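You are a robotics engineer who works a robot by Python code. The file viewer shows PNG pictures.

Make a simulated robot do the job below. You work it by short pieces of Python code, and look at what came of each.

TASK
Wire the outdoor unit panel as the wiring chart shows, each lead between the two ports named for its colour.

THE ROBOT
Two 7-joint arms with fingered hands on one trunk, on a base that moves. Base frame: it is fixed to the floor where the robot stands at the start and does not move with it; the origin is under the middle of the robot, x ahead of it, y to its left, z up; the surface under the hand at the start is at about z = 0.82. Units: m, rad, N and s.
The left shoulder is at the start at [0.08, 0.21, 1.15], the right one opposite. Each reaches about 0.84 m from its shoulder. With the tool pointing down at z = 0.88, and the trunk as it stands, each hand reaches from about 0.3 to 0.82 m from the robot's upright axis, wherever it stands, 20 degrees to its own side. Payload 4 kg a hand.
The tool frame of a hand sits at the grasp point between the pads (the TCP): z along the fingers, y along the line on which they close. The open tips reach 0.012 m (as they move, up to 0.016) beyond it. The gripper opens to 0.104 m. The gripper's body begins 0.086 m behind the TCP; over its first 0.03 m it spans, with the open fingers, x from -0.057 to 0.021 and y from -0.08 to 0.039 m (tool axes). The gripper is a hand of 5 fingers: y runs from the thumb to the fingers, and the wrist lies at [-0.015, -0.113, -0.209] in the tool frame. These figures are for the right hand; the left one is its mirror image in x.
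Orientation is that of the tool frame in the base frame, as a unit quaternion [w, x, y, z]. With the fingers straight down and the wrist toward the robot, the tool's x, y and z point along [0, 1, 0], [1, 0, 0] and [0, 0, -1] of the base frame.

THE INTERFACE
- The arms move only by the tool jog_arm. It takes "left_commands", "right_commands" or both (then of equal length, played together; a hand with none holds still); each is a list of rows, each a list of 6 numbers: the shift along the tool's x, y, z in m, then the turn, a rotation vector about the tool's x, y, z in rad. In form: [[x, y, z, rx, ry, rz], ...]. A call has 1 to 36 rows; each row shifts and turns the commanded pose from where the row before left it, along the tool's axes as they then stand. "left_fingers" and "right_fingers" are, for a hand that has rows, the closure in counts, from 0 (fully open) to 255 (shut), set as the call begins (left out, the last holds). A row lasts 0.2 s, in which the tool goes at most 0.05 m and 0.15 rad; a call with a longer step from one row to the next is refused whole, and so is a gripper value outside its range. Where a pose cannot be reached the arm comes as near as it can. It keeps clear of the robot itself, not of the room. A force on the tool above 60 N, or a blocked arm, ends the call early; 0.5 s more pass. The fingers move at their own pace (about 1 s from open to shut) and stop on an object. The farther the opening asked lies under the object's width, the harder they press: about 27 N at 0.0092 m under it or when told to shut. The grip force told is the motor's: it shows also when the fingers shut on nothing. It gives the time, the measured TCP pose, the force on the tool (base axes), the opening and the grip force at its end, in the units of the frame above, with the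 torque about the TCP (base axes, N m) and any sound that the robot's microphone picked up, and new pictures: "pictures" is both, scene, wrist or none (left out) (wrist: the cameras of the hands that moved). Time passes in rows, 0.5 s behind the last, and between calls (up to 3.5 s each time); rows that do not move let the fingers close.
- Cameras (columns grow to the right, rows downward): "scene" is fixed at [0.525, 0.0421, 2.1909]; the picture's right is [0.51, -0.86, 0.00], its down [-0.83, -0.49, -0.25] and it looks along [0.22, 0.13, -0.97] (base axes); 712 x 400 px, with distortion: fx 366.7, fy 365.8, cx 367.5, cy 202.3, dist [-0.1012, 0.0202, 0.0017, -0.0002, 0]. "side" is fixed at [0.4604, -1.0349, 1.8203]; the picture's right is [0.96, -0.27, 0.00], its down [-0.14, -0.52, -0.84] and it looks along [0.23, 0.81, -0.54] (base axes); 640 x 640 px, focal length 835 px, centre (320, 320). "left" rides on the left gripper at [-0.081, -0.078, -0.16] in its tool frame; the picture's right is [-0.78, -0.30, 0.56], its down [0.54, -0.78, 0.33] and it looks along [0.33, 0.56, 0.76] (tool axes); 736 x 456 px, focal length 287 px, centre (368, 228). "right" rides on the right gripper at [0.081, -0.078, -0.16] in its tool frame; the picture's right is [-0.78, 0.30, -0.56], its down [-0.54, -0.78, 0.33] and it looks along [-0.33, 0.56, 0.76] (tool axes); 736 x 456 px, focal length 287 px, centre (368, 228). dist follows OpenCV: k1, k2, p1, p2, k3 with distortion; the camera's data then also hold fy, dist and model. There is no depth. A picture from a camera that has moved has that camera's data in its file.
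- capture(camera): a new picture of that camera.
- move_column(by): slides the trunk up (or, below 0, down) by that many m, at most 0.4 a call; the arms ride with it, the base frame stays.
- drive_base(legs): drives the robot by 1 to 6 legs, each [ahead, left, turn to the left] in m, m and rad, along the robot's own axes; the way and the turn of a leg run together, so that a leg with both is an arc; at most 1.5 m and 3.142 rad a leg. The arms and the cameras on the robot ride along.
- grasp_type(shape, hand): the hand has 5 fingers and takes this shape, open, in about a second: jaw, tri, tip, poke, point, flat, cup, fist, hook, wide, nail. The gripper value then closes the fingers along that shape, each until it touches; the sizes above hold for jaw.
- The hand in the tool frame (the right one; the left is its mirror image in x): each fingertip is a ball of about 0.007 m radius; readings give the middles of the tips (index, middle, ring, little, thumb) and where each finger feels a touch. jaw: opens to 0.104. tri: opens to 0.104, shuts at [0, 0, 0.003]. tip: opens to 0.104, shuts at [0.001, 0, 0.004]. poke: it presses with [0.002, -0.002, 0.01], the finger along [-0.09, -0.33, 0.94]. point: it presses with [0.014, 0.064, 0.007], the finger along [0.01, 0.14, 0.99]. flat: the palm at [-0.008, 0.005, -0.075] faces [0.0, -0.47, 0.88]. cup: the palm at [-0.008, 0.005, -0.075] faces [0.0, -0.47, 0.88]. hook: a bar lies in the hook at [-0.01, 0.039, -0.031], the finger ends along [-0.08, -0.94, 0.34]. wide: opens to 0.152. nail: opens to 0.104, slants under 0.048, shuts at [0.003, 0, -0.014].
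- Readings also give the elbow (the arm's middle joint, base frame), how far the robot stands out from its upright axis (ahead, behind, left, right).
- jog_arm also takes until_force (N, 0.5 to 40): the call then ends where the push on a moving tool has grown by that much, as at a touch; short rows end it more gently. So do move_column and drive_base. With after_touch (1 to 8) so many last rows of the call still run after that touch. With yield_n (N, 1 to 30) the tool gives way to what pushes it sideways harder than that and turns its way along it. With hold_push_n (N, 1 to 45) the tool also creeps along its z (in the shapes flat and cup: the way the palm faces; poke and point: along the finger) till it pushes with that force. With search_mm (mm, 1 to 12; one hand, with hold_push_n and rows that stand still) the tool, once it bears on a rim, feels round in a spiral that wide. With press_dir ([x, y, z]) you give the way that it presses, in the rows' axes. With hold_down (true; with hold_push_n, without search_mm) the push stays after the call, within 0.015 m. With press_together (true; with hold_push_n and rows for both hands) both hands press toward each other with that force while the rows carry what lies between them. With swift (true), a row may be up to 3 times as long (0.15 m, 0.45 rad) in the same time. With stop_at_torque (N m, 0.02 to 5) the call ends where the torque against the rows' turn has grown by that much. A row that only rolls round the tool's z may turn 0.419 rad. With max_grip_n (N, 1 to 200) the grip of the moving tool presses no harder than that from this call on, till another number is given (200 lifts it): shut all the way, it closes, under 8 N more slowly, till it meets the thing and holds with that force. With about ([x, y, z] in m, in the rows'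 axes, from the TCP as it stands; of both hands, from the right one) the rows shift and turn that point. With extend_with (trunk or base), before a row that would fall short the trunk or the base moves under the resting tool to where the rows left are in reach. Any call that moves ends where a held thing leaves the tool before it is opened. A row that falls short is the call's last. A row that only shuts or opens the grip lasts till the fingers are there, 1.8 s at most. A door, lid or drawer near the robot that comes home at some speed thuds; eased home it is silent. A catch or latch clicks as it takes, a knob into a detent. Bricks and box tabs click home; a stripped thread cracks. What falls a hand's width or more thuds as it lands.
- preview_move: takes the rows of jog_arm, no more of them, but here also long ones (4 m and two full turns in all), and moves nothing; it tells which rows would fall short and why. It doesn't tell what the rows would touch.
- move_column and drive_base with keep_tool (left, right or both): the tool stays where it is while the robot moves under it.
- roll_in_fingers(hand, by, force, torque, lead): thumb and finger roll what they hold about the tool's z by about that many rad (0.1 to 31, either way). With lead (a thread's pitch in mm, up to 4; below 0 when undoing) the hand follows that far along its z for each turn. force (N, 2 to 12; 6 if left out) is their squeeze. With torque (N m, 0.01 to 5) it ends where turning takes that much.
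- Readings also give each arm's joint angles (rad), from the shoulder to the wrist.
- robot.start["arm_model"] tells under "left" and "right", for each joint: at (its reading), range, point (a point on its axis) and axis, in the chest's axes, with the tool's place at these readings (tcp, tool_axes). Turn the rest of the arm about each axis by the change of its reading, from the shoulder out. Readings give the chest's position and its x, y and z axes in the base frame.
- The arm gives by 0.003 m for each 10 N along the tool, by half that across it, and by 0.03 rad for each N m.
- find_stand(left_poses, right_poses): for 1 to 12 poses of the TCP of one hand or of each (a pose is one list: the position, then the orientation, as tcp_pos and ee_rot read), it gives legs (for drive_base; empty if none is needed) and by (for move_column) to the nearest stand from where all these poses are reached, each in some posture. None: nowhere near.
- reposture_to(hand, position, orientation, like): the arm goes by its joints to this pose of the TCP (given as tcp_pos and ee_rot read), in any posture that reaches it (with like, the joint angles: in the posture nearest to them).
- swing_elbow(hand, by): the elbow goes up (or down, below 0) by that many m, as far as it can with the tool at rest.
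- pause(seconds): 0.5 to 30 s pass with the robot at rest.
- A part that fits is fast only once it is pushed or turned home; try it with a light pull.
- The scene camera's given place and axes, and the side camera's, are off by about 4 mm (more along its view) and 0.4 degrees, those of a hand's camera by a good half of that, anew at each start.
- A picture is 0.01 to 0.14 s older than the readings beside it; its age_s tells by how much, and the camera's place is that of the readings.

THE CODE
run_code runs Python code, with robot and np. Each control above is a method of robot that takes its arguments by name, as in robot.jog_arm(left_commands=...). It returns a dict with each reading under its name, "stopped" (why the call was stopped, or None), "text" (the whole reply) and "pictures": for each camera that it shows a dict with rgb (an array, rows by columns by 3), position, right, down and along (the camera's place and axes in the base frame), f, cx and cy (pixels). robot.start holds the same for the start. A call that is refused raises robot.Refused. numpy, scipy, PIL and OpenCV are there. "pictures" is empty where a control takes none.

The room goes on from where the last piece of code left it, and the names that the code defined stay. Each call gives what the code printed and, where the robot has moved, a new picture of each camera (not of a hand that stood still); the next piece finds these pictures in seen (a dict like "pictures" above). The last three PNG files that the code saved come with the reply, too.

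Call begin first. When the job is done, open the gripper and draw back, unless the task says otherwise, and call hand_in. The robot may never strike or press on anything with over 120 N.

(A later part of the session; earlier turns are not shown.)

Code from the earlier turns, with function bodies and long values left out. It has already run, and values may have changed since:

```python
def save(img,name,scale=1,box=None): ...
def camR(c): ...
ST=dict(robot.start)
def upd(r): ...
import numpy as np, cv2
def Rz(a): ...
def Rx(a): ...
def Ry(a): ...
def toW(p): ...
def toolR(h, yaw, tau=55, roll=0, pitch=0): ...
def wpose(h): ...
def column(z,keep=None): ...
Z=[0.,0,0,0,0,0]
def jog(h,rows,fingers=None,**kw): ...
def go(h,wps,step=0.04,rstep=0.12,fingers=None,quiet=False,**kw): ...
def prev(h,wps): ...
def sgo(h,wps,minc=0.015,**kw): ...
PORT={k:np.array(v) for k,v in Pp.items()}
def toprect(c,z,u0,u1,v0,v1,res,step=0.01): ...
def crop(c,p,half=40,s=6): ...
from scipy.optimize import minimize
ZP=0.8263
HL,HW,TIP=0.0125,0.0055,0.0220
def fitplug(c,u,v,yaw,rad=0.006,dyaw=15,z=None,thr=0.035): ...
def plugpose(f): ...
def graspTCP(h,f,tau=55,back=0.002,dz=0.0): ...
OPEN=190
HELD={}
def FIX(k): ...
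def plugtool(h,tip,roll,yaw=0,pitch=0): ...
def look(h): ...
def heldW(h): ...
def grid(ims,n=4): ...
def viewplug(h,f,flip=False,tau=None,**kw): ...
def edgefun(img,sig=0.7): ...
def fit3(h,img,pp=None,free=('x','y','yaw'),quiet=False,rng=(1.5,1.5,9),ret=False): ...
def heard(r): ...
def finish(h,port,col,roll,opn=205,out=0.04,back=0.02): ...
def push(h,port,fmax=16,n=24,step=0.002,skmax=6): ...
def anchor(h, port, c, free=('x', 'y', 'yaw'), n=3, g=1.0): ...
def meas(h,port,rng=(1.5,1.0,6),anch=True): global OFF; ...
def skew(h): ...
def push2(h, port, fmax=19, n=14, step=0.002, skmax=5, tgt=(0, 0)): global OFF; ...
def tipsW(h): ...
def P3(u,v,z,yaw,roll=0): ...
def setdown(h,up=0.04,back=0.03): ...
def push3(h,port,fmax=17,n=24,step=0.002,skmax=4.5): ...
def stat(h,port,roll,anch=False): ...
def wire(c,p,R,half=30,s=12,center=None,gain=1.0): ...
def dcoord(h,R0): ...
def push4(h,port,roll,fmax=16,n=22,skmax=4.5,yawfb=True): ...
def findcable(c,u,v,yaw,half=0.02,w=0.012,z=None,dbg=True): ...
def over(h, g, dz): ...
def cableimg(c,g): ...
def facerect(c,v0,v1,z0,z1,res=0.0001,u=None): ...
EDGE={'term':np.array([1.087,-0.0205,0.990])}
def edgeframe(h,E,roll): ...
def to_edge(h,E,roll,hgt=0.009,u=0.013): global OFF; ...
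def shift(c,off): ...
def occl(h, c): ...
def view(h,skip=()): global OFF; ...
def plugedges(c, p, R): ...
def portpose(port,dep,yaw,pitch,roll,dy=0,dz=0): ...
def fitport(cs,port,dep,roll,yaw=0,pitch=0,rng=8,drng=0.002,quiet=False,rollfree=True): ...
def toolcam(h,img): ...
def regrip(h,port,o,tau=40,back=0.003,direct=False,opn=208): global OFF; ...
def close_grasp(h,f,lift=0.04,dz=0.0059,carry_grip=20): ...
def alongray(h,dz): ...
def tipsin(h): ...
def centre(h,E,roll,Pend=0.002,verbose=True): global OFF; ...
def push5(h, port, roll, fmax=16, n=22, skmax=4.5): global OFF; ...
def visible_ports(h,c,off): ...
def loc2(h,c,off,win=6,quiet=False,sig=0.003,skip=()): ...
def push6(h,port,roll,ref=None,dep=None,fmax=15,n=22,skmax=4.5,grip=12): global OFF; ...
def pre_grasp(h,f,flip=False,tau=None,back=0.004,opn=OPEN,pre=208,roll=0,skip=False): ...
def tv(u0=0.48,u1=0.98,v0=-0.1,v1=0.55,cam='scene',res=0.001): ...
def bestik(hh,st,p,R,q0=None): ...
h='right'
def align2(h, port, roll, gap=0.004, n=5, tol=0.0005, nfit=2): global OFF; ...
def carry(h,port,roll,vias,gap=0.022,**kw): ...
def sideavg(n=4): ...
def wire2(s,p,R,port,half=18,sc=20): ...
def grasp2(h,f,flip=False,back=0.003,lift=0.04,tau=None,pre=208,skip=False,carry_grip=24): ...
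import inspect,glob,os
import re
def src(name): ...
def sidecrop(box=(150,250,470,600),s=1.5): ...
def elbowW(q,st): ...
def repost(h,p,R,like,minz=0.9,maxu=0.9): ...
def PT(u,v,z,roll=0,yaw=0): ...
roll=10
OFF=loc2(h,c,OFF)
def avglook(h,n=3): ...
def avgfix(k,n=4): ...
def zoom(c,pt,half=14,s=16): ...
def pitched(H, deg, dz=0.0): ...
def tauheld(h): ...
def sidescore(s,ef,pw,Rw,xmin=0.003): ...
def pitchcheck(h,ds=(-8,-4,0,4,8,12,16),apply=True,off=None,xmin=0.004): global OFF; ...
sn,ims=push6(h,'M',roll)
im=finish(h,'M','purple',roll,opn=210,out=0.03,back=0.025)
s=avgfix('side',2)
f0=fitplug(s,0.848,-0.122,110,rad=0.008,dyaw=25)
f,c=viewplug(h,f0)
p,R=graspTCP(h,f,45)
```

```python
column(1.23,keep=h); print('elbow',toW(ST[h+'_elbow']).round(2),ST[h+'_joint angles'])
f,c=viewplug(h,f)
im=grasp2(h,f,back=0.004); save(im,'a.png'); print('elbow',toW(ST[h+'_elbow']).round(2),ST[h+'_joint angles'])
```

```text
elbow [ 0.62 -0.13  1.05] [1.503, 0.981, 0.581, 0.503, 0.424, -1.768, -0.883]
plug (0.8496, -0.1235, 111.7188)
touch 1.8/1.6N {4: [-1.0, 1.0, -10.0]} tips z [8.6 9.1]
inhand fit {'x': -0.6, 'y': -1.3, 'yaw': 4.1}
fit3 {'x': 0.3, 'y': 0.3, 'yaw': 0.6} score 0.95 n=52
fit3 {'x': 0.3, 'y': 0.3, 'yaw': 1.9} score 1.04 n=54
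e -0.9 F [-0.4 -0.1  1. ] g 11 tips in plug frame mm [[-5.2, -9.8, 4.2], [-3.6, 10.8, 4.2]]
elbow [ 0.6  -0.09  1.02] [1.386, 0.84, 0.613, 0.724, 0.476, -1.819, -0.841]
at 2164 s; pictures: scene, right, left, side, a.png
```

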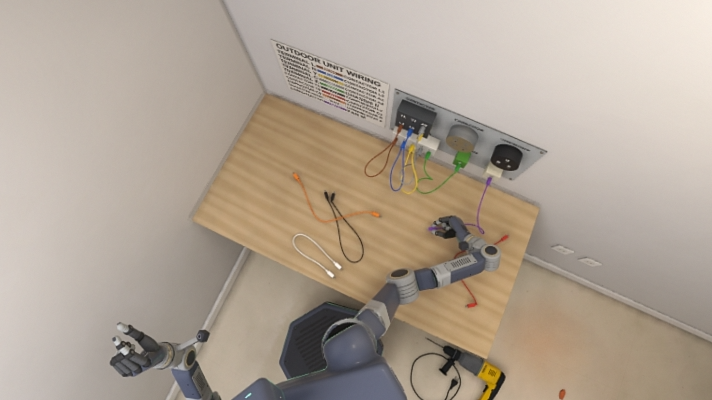

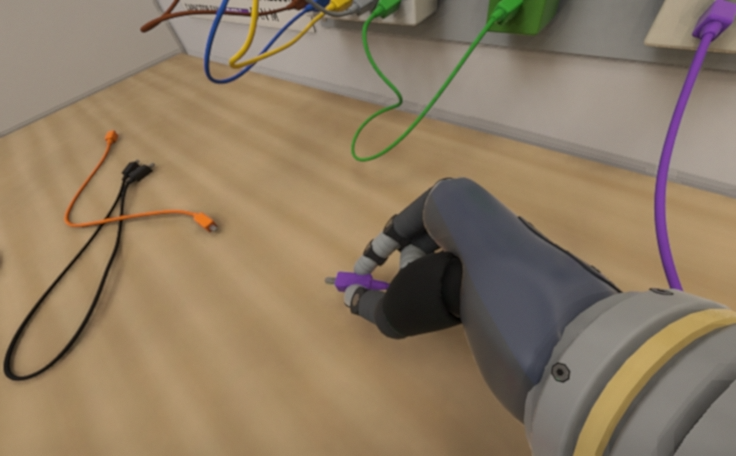

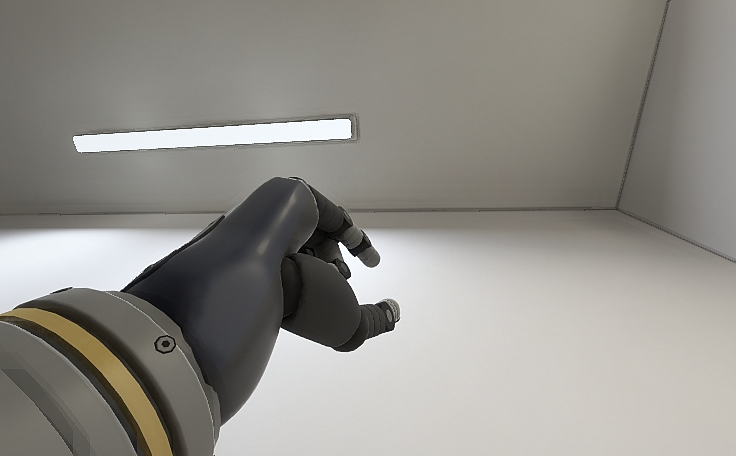

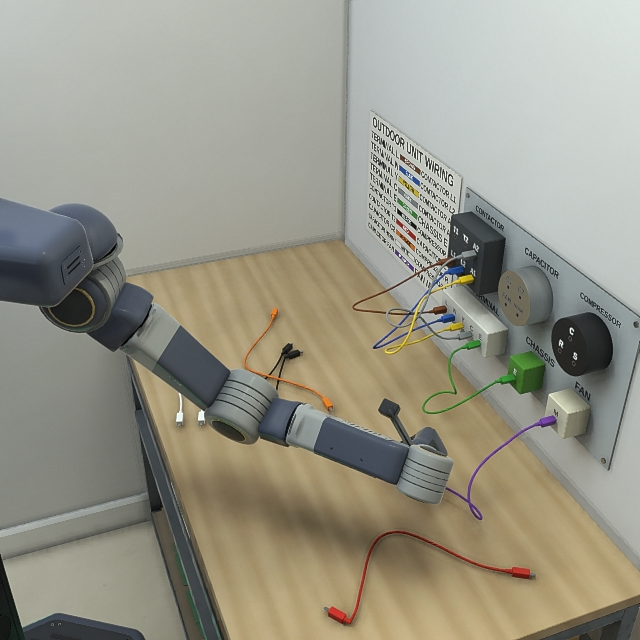

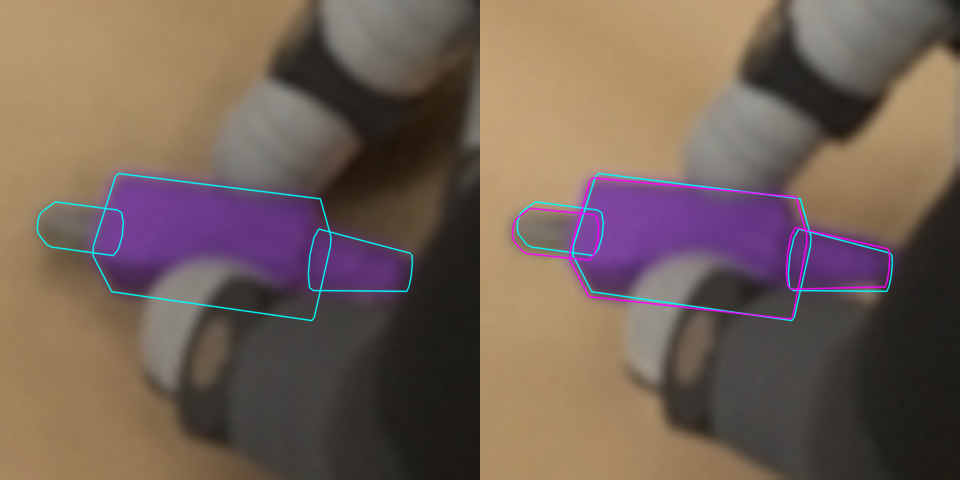

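```python
sgo(h,[PT(0.865,-0.14,0.93,0,85)],step=0.012,rstep=0.07,quiet=True)
column(1.26,keep=h)
sgo(h,[PT(0.91,-0.17,0.99,0,40),PT(0.97,-0.17,1.02,20,5),PT(1.025,-0.16,1.015,45,0)],step=0.012,rstep=0.07,quiet=True,minc=0.01)
print('elbow',toW(ST[h+'_elbow']).round(2),ST[h+'_joint angles'])
c=look(h); OFF=loc2(h,c,OFF); HELD[h]=fit3(h,c['rgb']); print(tipsin(h))
save(wire(c,*heldW(h),half=32,s=7,gain=1.3),'a.png'); save(pitchcheck(h,apply=False),'b.png')
```

```text
elbow [0.67 0.04 1.13] [0.813, 1.141, 0.998, 1.11, -0.623, -1.389, 1.454]
off [-3.  -1.3  1.7] sd [0.3 0.1 0.3] rot [ 0.05 -0.04 -0.  ] HERM:0.95/0.1 M:0.91/0.3 cC:0.99/0.0 cR:0.99/0.0 cS:0.99/0.1 chE:0.97/0.8
fit3 {'x': 0.4, 'y': -0.1, 'yaw': 0.9} score 0.92 n=54
[[-5.7, -9.7, 4.2], [-3.8, 10.9, 3.5]]
pitch scores {-8: 1.01, -4: 1.11, 0: 1.18, 4: 1.17, 8: 1.13, 12: 1.06, 16: 1.05} best 1.8 tau 45.0 [[-5.7, -9.7, 4.2], [-4.5, 11.9, 4.3]]
at 2176 s; pictures: scene, right, left, side, a.png, b.png
```

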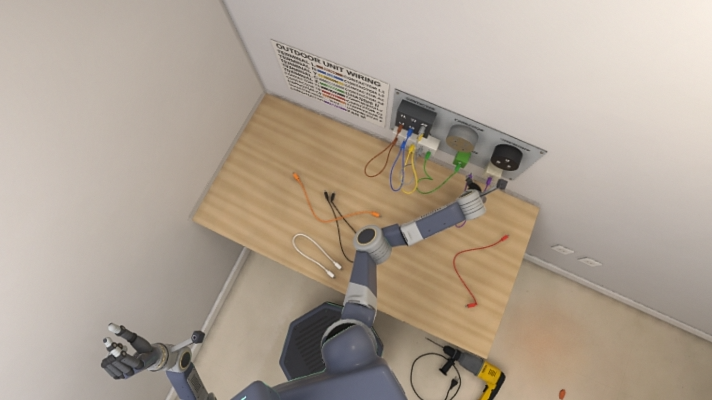

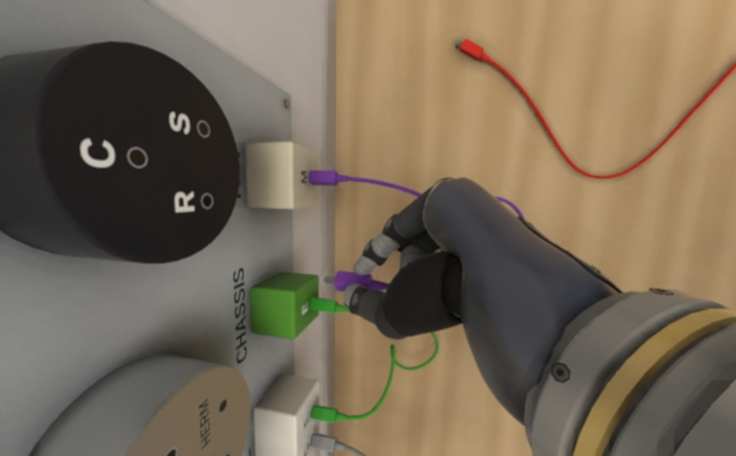

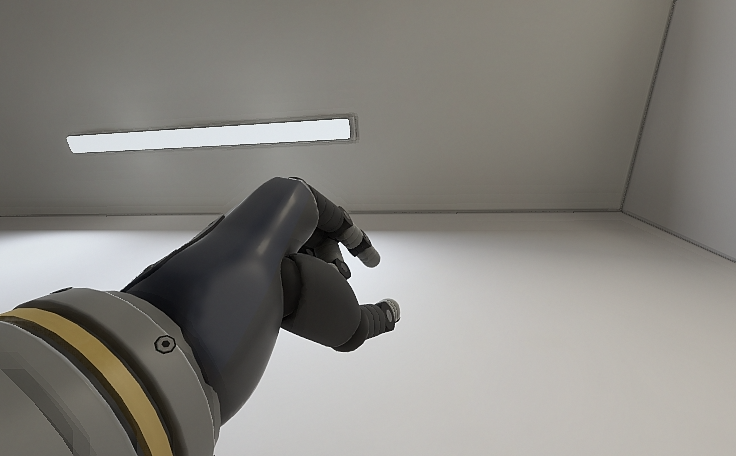

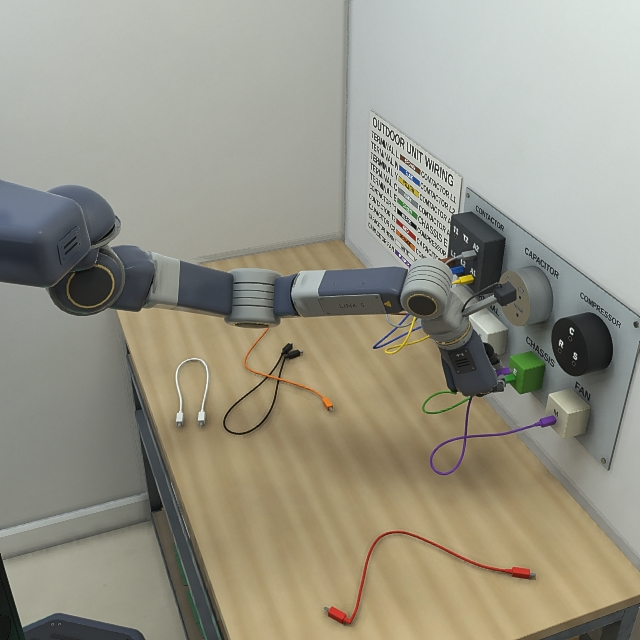

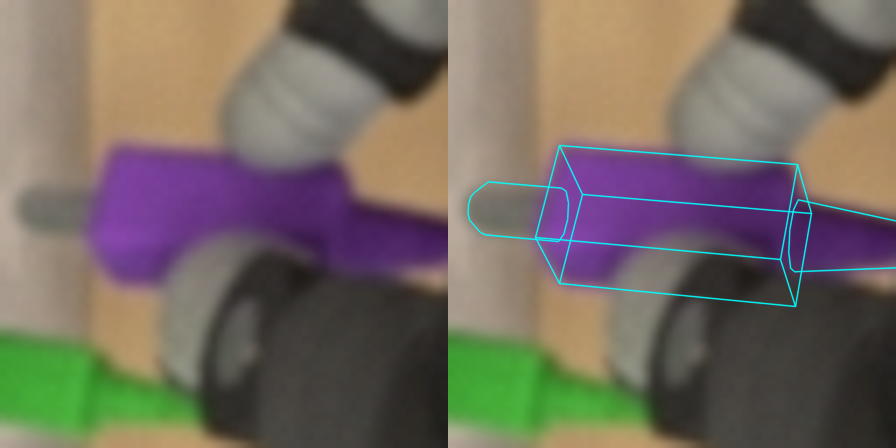

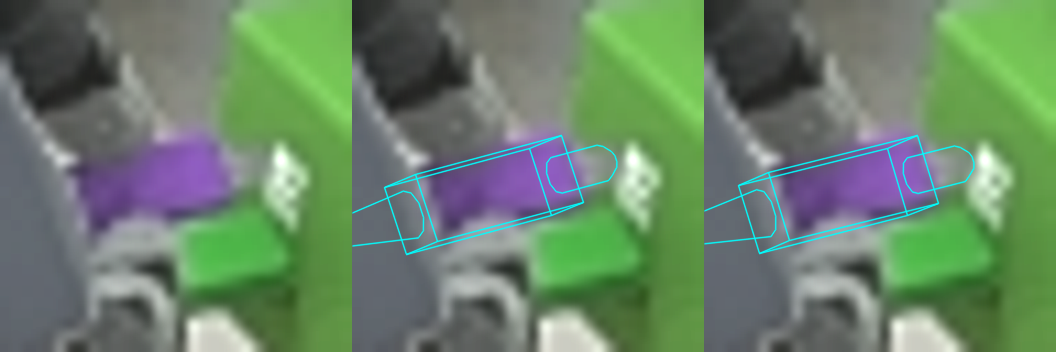

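```python
im=centre(h,EDGE['ch'],45); save(im,'a.png')
roll=15
sgo(h,[PT(1.02,-0.10,1.06,25)],step=0.012,rstep=0.07,quiet=True,minc=0.01)
column(1.29,keep=h)
carry(h,'FAN',roll,[])
save(pitchcheck(h,apply=False),'b.png')
```

```text
over edge [14.5  0.3 11.4] [-0.3  0.2]
 over edge [12.3 -0.2  9.2] [-0.3  0.2]
  -0.3/9.2/-0.0N 1.2/7.4/1.8N 0.1/6.6/2.7N 0.5/6.4/2.7N 0.4/6.1/3.2N 0.3/6.0/3.5N 0.3/5.7/3.9N 0.2/4.5/4.0N 0.4/3.3/3.6N 0.5/2.8/4.0N 0.5/2.8/4.0N 0.5/1.1/4.6N  slid 3.9
fit3 {'x': -1.2, 'y': -0.9, 'yaw': 2.2} score 0.97 n=63
 tips in plug frame mm [[-6.1, -9.5, -0.5], [-5.1, 12.6, -0.2]]
 q [0.496, 1.031, 0.74, 1.147, -1.044, -1.26, 1.765] elbow [0.63 0.11 1.12]
pitch scores {-8: 0.47, -4: 0.57, 0: 0.63, 4: 0.59, 8: 0.86, 12: 0.95, 16: 0.94} best 13.8 tau 45.0 [[-5.9, -7.9, 0.5], [-2.3, 12.2, 2.1]]
at 2216 s; pictures: scene, right, left, side, a.png, b.png
```

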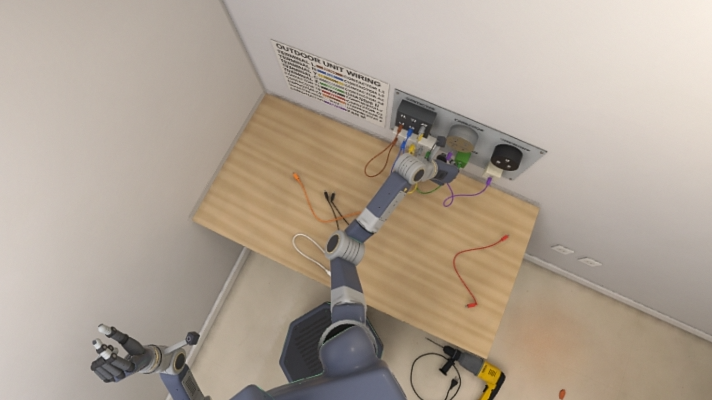

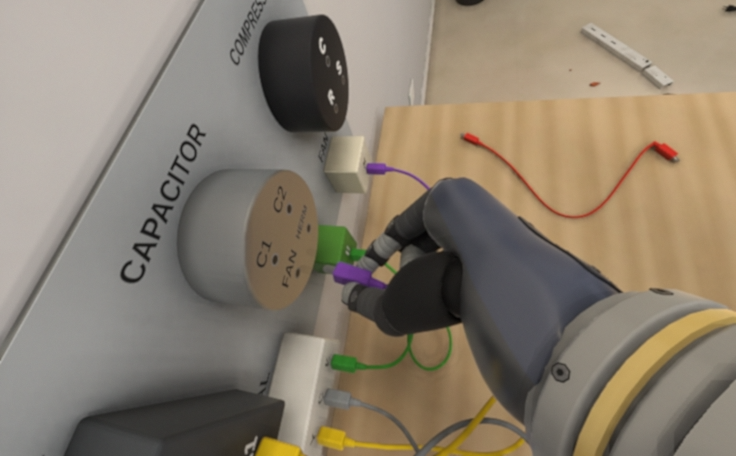

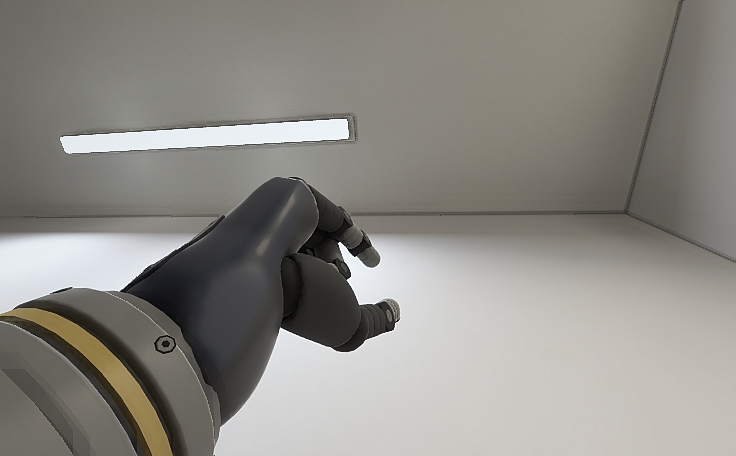

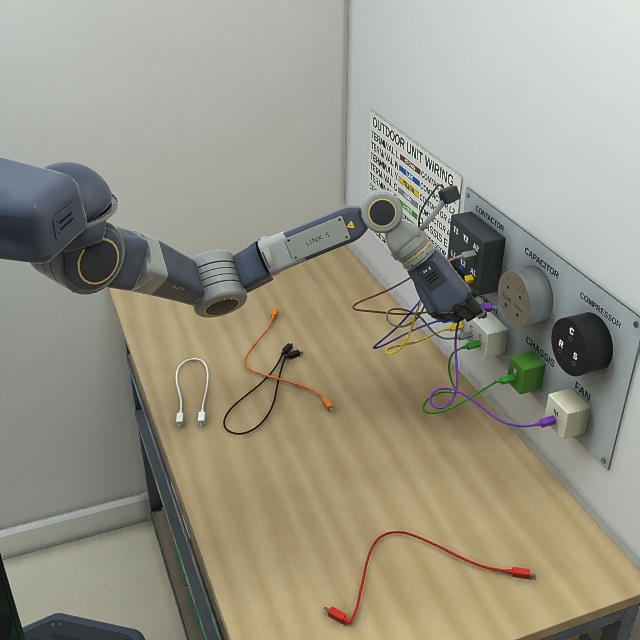

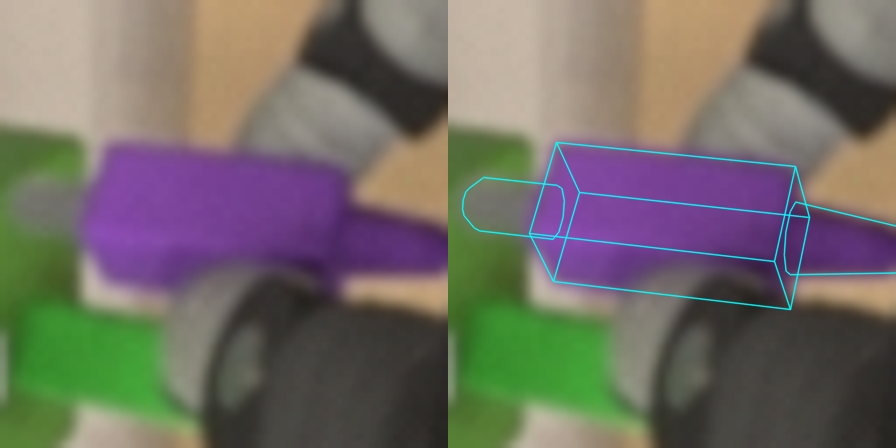

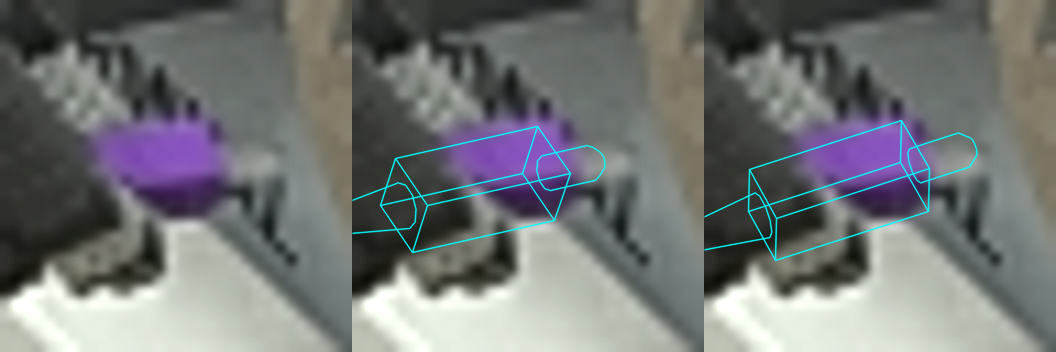

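```python
upd(robot.pause(seconds=0.6)); print(ST[h+'_fingertips'],ST[h+'_gripper_force'],ST[h+'_gripper_width'],toW(ST[h+'_mean force']).round(1))
c=avglook(h); H1=fit3(h,c['rgb'],rng=(3,3,15)); H1=fit3(h,c['rgb'],H1); H0=HELD[h]; HELD[h]=H1; print(tipsin(h))
save(wire(c,*heldW(h),half=40,s=6,gain=1.2),'a.png'); save(pitchcheck(h,apply=False),'b.png')
```

```text
[[0.0007, 0.0104, 0.0056], [-0.008, -0.0017, -0.0591], [-0.0254, -0.0036, -0.0655], [-0.0366, -0.0047, -0.0711], [0.0005, -0.0116, 0.0031]] 12.3 0.0037 [-0.2  0.1 -0.4]
fit3 {'x': 0.7, 'y': -0.7, 'yaw': -1.5} score 0.95 n=59
fit3 {'x': 0.0, 'y': 0.0, 'yaw': -0.3} score 0.96 n=58
[[-5.2, -8.5, -1.5], [-5.4, 13.6, 0.1]]
pitch scores {-8: 0.7, -4: 0.66, 0: 0.65, 4: 0.58, 8: 0.57, 12: 0.64, 16: 0.69} best -8.0 tau 45.0 [[-1.3, -9.1, 2.5], [-7.1, 12.0, -0.2]]
at 2219 s; pictures: scene, side, a.png, b.png
```

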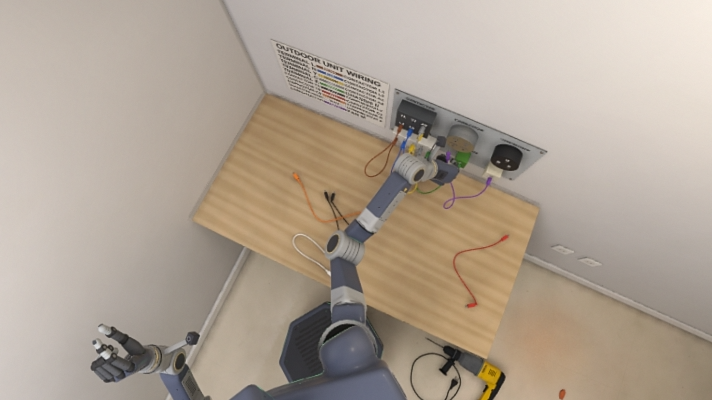

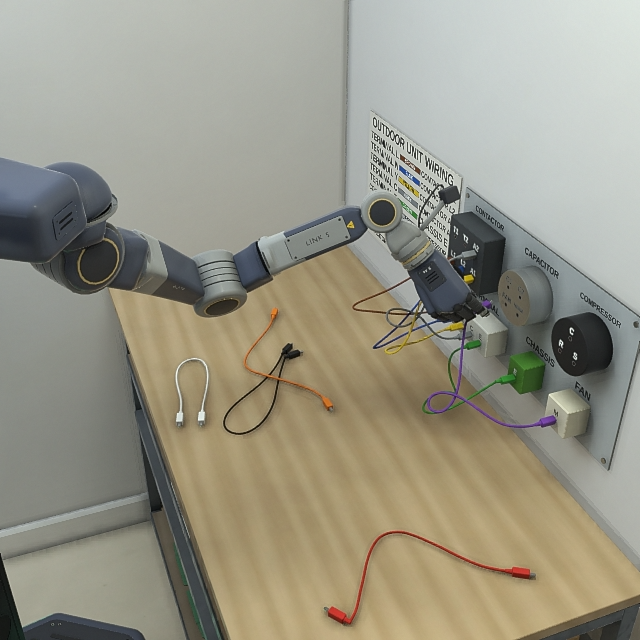

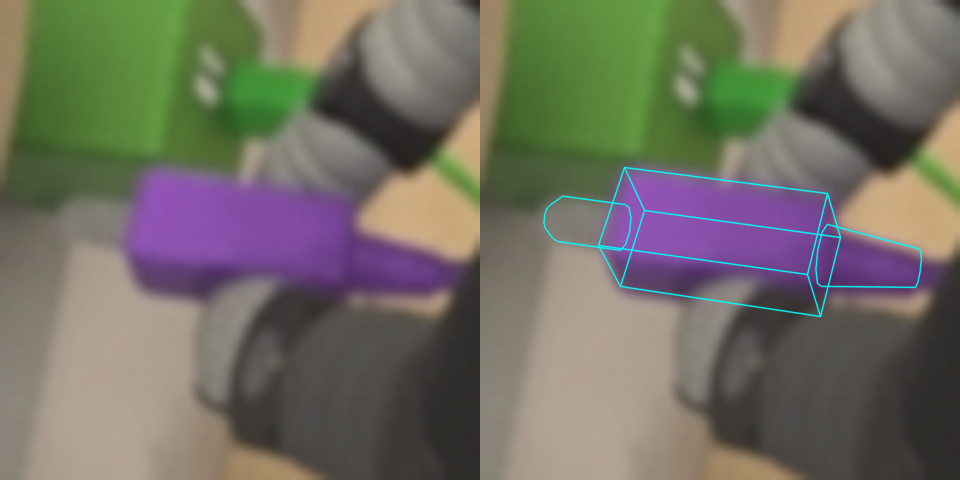

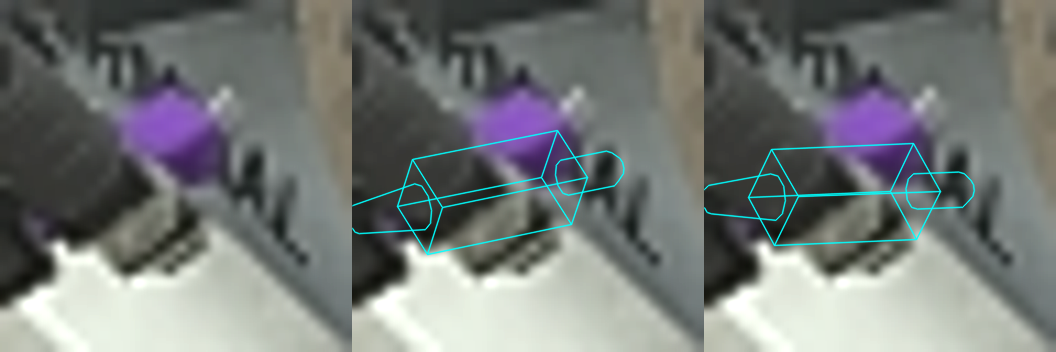

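```python
ims=[]
jog(h,[Z]*3,fingers=255,max_grip_n=12)
for i in range(4):
    upd(robot.pause(seconds=0.5)); c=look(h); s=FIX('side'); t=np.array(ST[h+'_fingertips'])[[0,4]]*1000
    print(t.round(1).tolist(),ST[h+'_gripper_force'],ST[h+'_gripper_width'])
    pw=heldW(h)[0]
    ims.append(np.vstack([crop(c,pw,36,4)[0],crop(s,pw-OFF+[0.006,0,0],16,9)[0]]))
save(np.hstack(ims),'a.png')
```

```text
[[0.6, 9.9, 5.5], [1.7, -12.1, 3.6]] 5.3 0.0038
[[0.6, 9.9, 5.5], [1.7, -12.1, 3.6]] 5.4 0.0038
[[0.6, 9.9, 5.5], [1.7, -12.1, 3.6]] 5.8 0.0038
[[0.6, 9.9, 5.5], [1.7, -12.1, 3.6]] 5.9 0.0038
at 2224 s; pictures: scene, side, a.png
```

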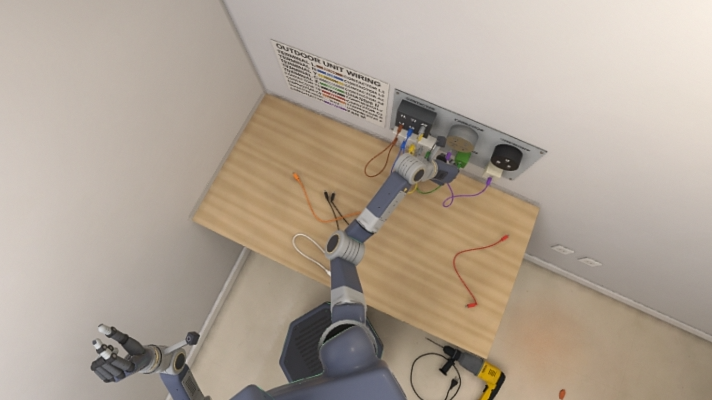

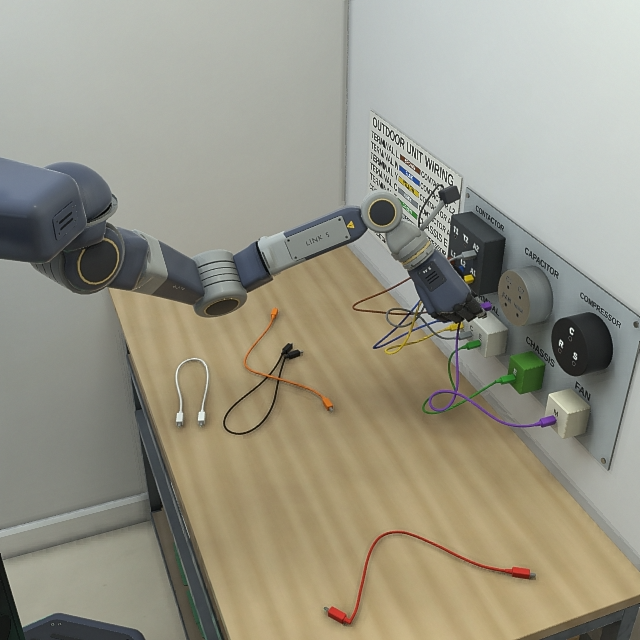

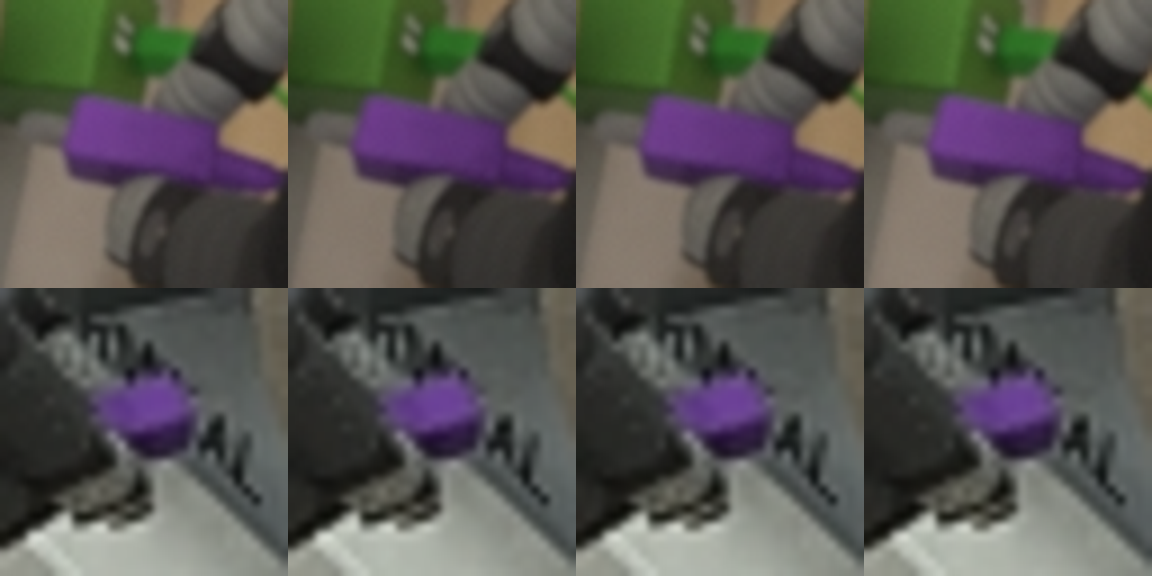

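```python
t_=src('centre')[1].replace("jog(h,[Z]*3,fingers=255,max_grip_n=200)","jog(h,[Z]*3,fingers=255,max_grip_n=15)")
open('lib43.py','w').write(t_); exec(t_); files=sorted(glob.glob('lib*.py'),key=lambda s:int(re.findall(r'\d+',s)[0]))
c=avglook(h); HELD[h]=fit3(h,c['rgb'],rng=(3,3,12)); print(tipsin(h))
save(pitchcheck(h,ds=(0,4,8,12,16,20,24,28)),'b.png')
c=avglook(h); HELD[h]=fit3(h,c['rgb']); save(wire(c,*heldW(h),half=36,s=7,gain=1.2),'a.png')
```

```text
fit3 {'x': 0.7, 'y': 0.2, 'yaw': -2.2} score 0.97 n=55
[[-5.6, -8.4, -1.5], [-5.4, 13.6, 0.6]]
pitch scores {0: 0.6, 4: 0.69, 8: 0.83, 12: 0.97, 16: 0.97, 20: 0.9, 24: 0.84, 28: 0.7} best 14.2 tau 59.3 [[-6.0, -8.8, -1.4], [-3.1, 13.0, 0.5]]
fit3 {'x': 0.0, 'y': 0.2, 'yaw': 0.5} score 0.90 n=72
at 2228 s; pictures: scene, side, b.png, a.png
```

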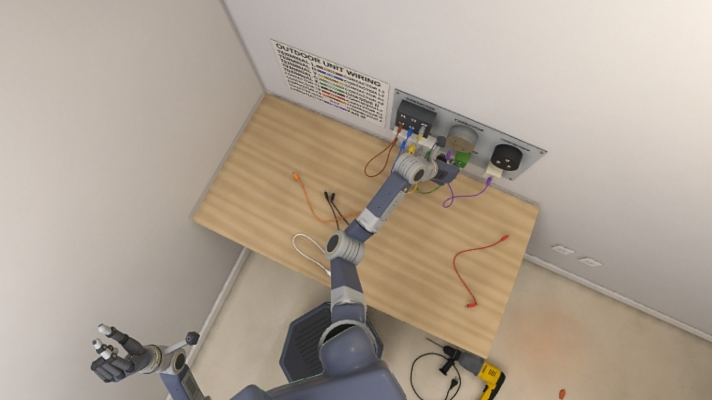

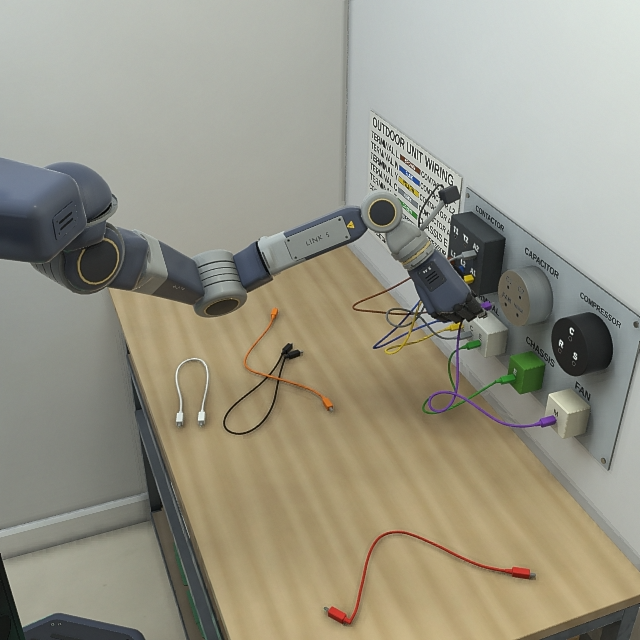

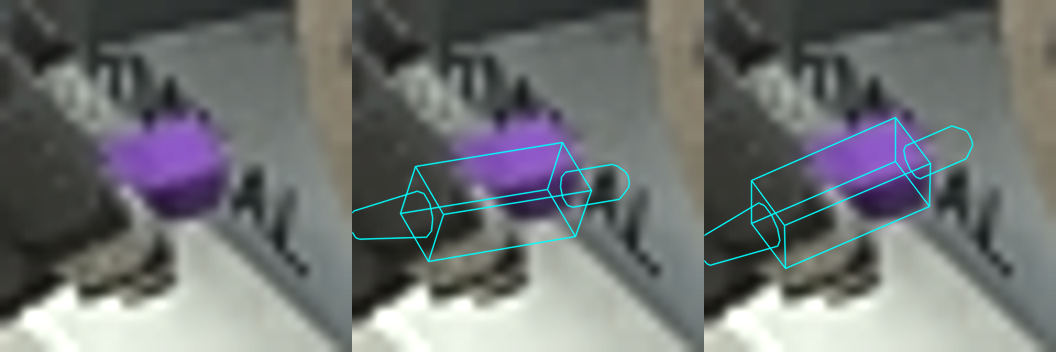

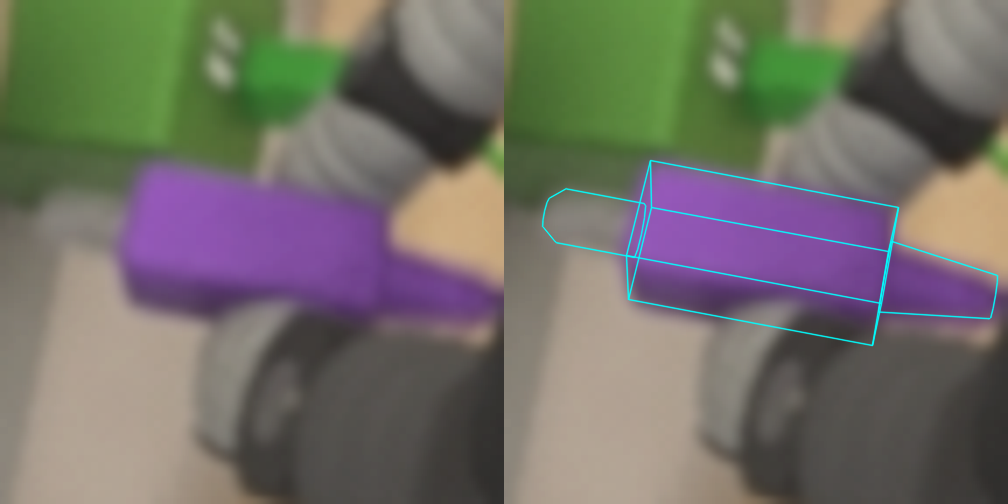

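```python
code='''
def fitboth(h,c=None,s=None,apply=True,xmin=0.001,P=(-6,0,6,12,18),Zs=(-2,-1,0,1,2,3),ysym=1.2,wy=1.5,show=True):
    global OFF
    c=c or avglook(h,3); OFF=loc2(h,c,OFF,quiet=True); s=s or avgfix('side'); p,R=wpose(h)
    c=dict(c); c['occ']=occl(h,c); s=dict(s); s['position']=s['position']+OFF
    efc=edgefun(c['rgb']); efs=edgefun(s['rgb'],0.5); tips=np.array(ST[h+'_fingertips'])[[0,4]]; H0=HELD[h]
    def samples(cam,Hd,xm):
        pw,Rw=p+R@Hd[0],R@Hd[1]; S,D,Wt=plugedges(cam,pw,Rw); k=S[:,0]>xm; S,D,Wt=S[k],D[k],Wt[k]
        cm=Rw.T@(cam['position']-pw); nn=np.cross([1,0,0],cm); nn/=np.linalg.norm(nn)
        Sp=np.array([np.array([x,0,0])+sg*nn*0.0019 for sg in(-1,1) for x in np.linspace(0.0155,0.0205,8)])
        return np.vstack([S,Sp]),np.vstack([D,np.tile([1.,0,0],(16,1))]),np.r_[Wt,np.ones(16)*0.7]
    def pose(Hd,x):
        Rn=Hd[1]@Rz(np.radians(3*x[3]))@Ry(np.radians(3*x[4]))@Rx(np.radians(4*x[5])); return Hd[0]+Hd[1]@x[:3]/1000,Rn
    def sc(cam,ef,Hd,SS):
        S,D,Wt=SS; Rc=camR(cam); pr=lambda X:(lambda q:q[:,:2]/q[:,2:]*cam['f']+[cam['cx'],cam['cy']])((X-cam['position'])@Rc.T)
        Rw=R@Hd[1]; X=S@Rw.T+p+R@Hd[0]; a=pr(X); d=pr(X+0.001*D@Rw.T)-a; d/=np.linalg.norm(d,axis=1)[:,None]
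        return float((ef(a,np.stack([-d[:,1],d[:,0]],1))*Wt).sum()/Wt.sum())
    def prior(Hd):
        T=(tips-Hd[0])@Hd[1]*1000
        return wy*(T[:,1].mean()-ysym)**2+0.25*(T[0,0]-T[1,0])**2+0.25*(T[0,2]-T[1,2])**2
    res=[]
    for d in P:
        Hp=fit3(h,c['rgb'],pitched(H0,d),quiet=True); ry=Hp[0]-toolcam(h,None)['position']; ry/=-np.dot(ry,Hp[1][:,2])
        for dz in Zs:
            Hd=(Hp[0]-ry*dz/1000,Hp[1]); A=samples(c,Hd,-1); B=samples(s,Hd,xmin)
            res.append((-150*sc(c,efc,Hd,A)-70*sc(s,efs,Hd,B)+prior(Hd),d,dz,Hd))
    res.sort(key=lambda r:r[0]); out=[]
    for _,d,dz,Hd in res[:3]:
        for rep in range(2):
            A=samples(c,Hd,-1); B=samples(s,Hd,xmin)
            cost=lambda x:(lambda H:-150*sc(c,efc,H,A)-70*sc(s,efs,H,B)+prior(H))(pose(Hd,x))
            m=minimize(cost,np.zeros(6),method='Nelder-Mead',options=dict(initial_simplex=np.vstack([np.zeros(6),0.5*np.eye(6)]),xatol=0.03,fatol=0.02)); Hd=pose(Hd,m.x)
        a=Hd[1][:,0]; out.append((m.fun,Hd)); print('  start',d,dz,'cost %.1f tau %.1f'%(m.fun,np.degrees(np.arctan2(a[0],a[2]))),((tips-Hd[0])@Hd[1]*1000).round(1).tolist(),'tip',((Hd[0]+Hd[1][:,0]*TIP)*1000).round(1))
    Hd=min(out,key=lambda r:r[0])[1]
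    if apply: HELD[h]=Hd
    pw,Rw=p+R@Hd[0],R@Hd[1]
    return np.vstack([wire(s,pw,Rw,half=16,s=11,gain=1.3,center=pw+[0.008,0,0]),cv2.resize(wire(c,pw,Rw,half=32,s=6,gain=1.2),(704,352))])
'''
open('lib44.py','w').write(code); exec(code)
HELD[h]=pitched(HELD[h],-14.2)
import time; t0=time.time(); save(fitboth(h),'a.png'); print(time.time()-t0)
```

```text
start 6 3 cost -217.0 tau 53.8 [[-5.1, -10.3, -2.0], [-3.6, 12.1, -1.4]] tip [23.9 -3.8 18.1]
  start 12 2 cost -217.0 tau 54.7 [[-5.2, -10.3, -1.9], [-3.7, 12.0, -1.3]] tip [24.1 -3.8 17.9]
  start 12 1 cost -217.4 tau 54.3 [[-5.2, -10.2, -1.9], [-3.6, 12.1, -1.5]] tip [24.  -3.9 17.9]
9.327246904373169
at 2230 s; pictures: scene, side, a.png
```

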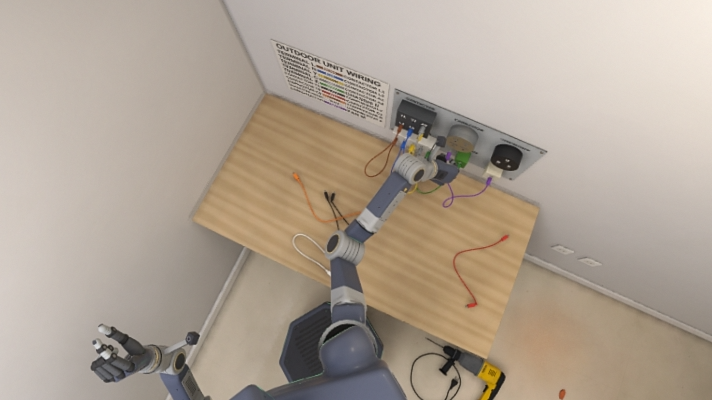

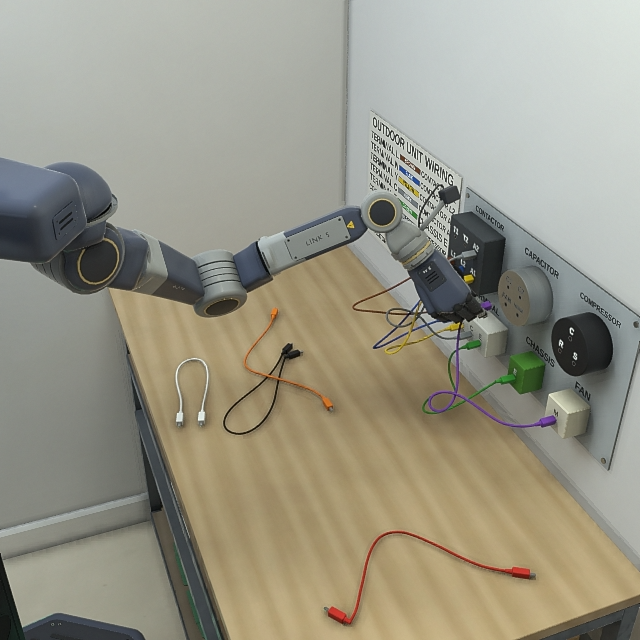

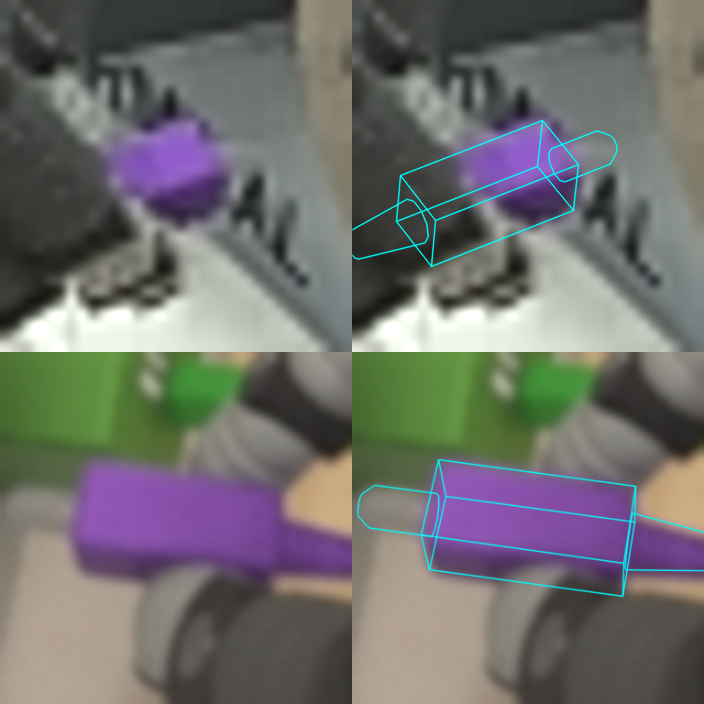

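```python
w=[plugtool(h,PORT['FAN']+OFF-[0.014,0,0],roll)]
print(prev(h,w+[plugtool(h,PORT['FAN']+OFF+[0.018,0,0],roll)])['text'][:40])
go(h,w,step=0.005,rstep=0.03,quiet=True,until_force=4)
im=align2(h,'FAN',roll); save(im,'a.png')
H=HELD[h]; save(fitboth(h,apply=False,P=(-4,0,4),Zs=(-1,0,1),xmin=0.006),'b.png'); print('held tip',((H[0]+H[1][:,0]*TIP)*1000).round(1),tauheld(h),ST[h+'_fingertips'][0],ST[h+'_fingertips'][4])
```

```text
every row is in reach
right fingertips a
off [-2.7 -1.1  2.1] sd [0.3 0.3 0.8] rot [ 0.16 -0.12 -0.11] C1:0.91/0.1 C2:0.86/0.2 E:0.85/0.8 FAN:0.96/0.1 HERM:0.77/0.2 cC:0.96/0.1 cR:0.97/0.2 cS:0.97/0.1 chE:0.91/0.4
 fits differ by 0.7 deg, moved 5.2 deg [[-4.6, -10.3, -1.9], [-4.5, 12.2, 0.1]]
 align [-3.7 -0.6 -0.5] ang 0.3
 align [-3.7 -0.6 -0.6] ang 0.3
 align [-4.1  0.5  0.7] ang 0.3
 align [-4.5  0.1 -0.2] ang 0.3
  start 0 0 cost -221.8 tau 55.4 [[-4.9, -10.4, -1.2], [-5.4, 12.5, -1.6]] tip [24.5 -2.1 18.5]
  start -4 1 cost -221.9 tau 55.9 [[-4.9, -10.4, -1.1], [-5.4, 12.5, -1.4]] tip [24.5 -2.1 18.4]
  start 0 -1 cost -221.9 tau 55.6 [[-5.0, -10.4, -1.1], [-5.4, 12.6, -1.4]] tip [24.5 -2.1 18.5]
held tip [24.6 -1.6 18.3] 54.41432364393451 [0.0025, 0.0105, 0.0046] [0.0002, -0.0123, 0.0038]
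at 2241 s; pictures: scene, right, side, a.png, b.png
```

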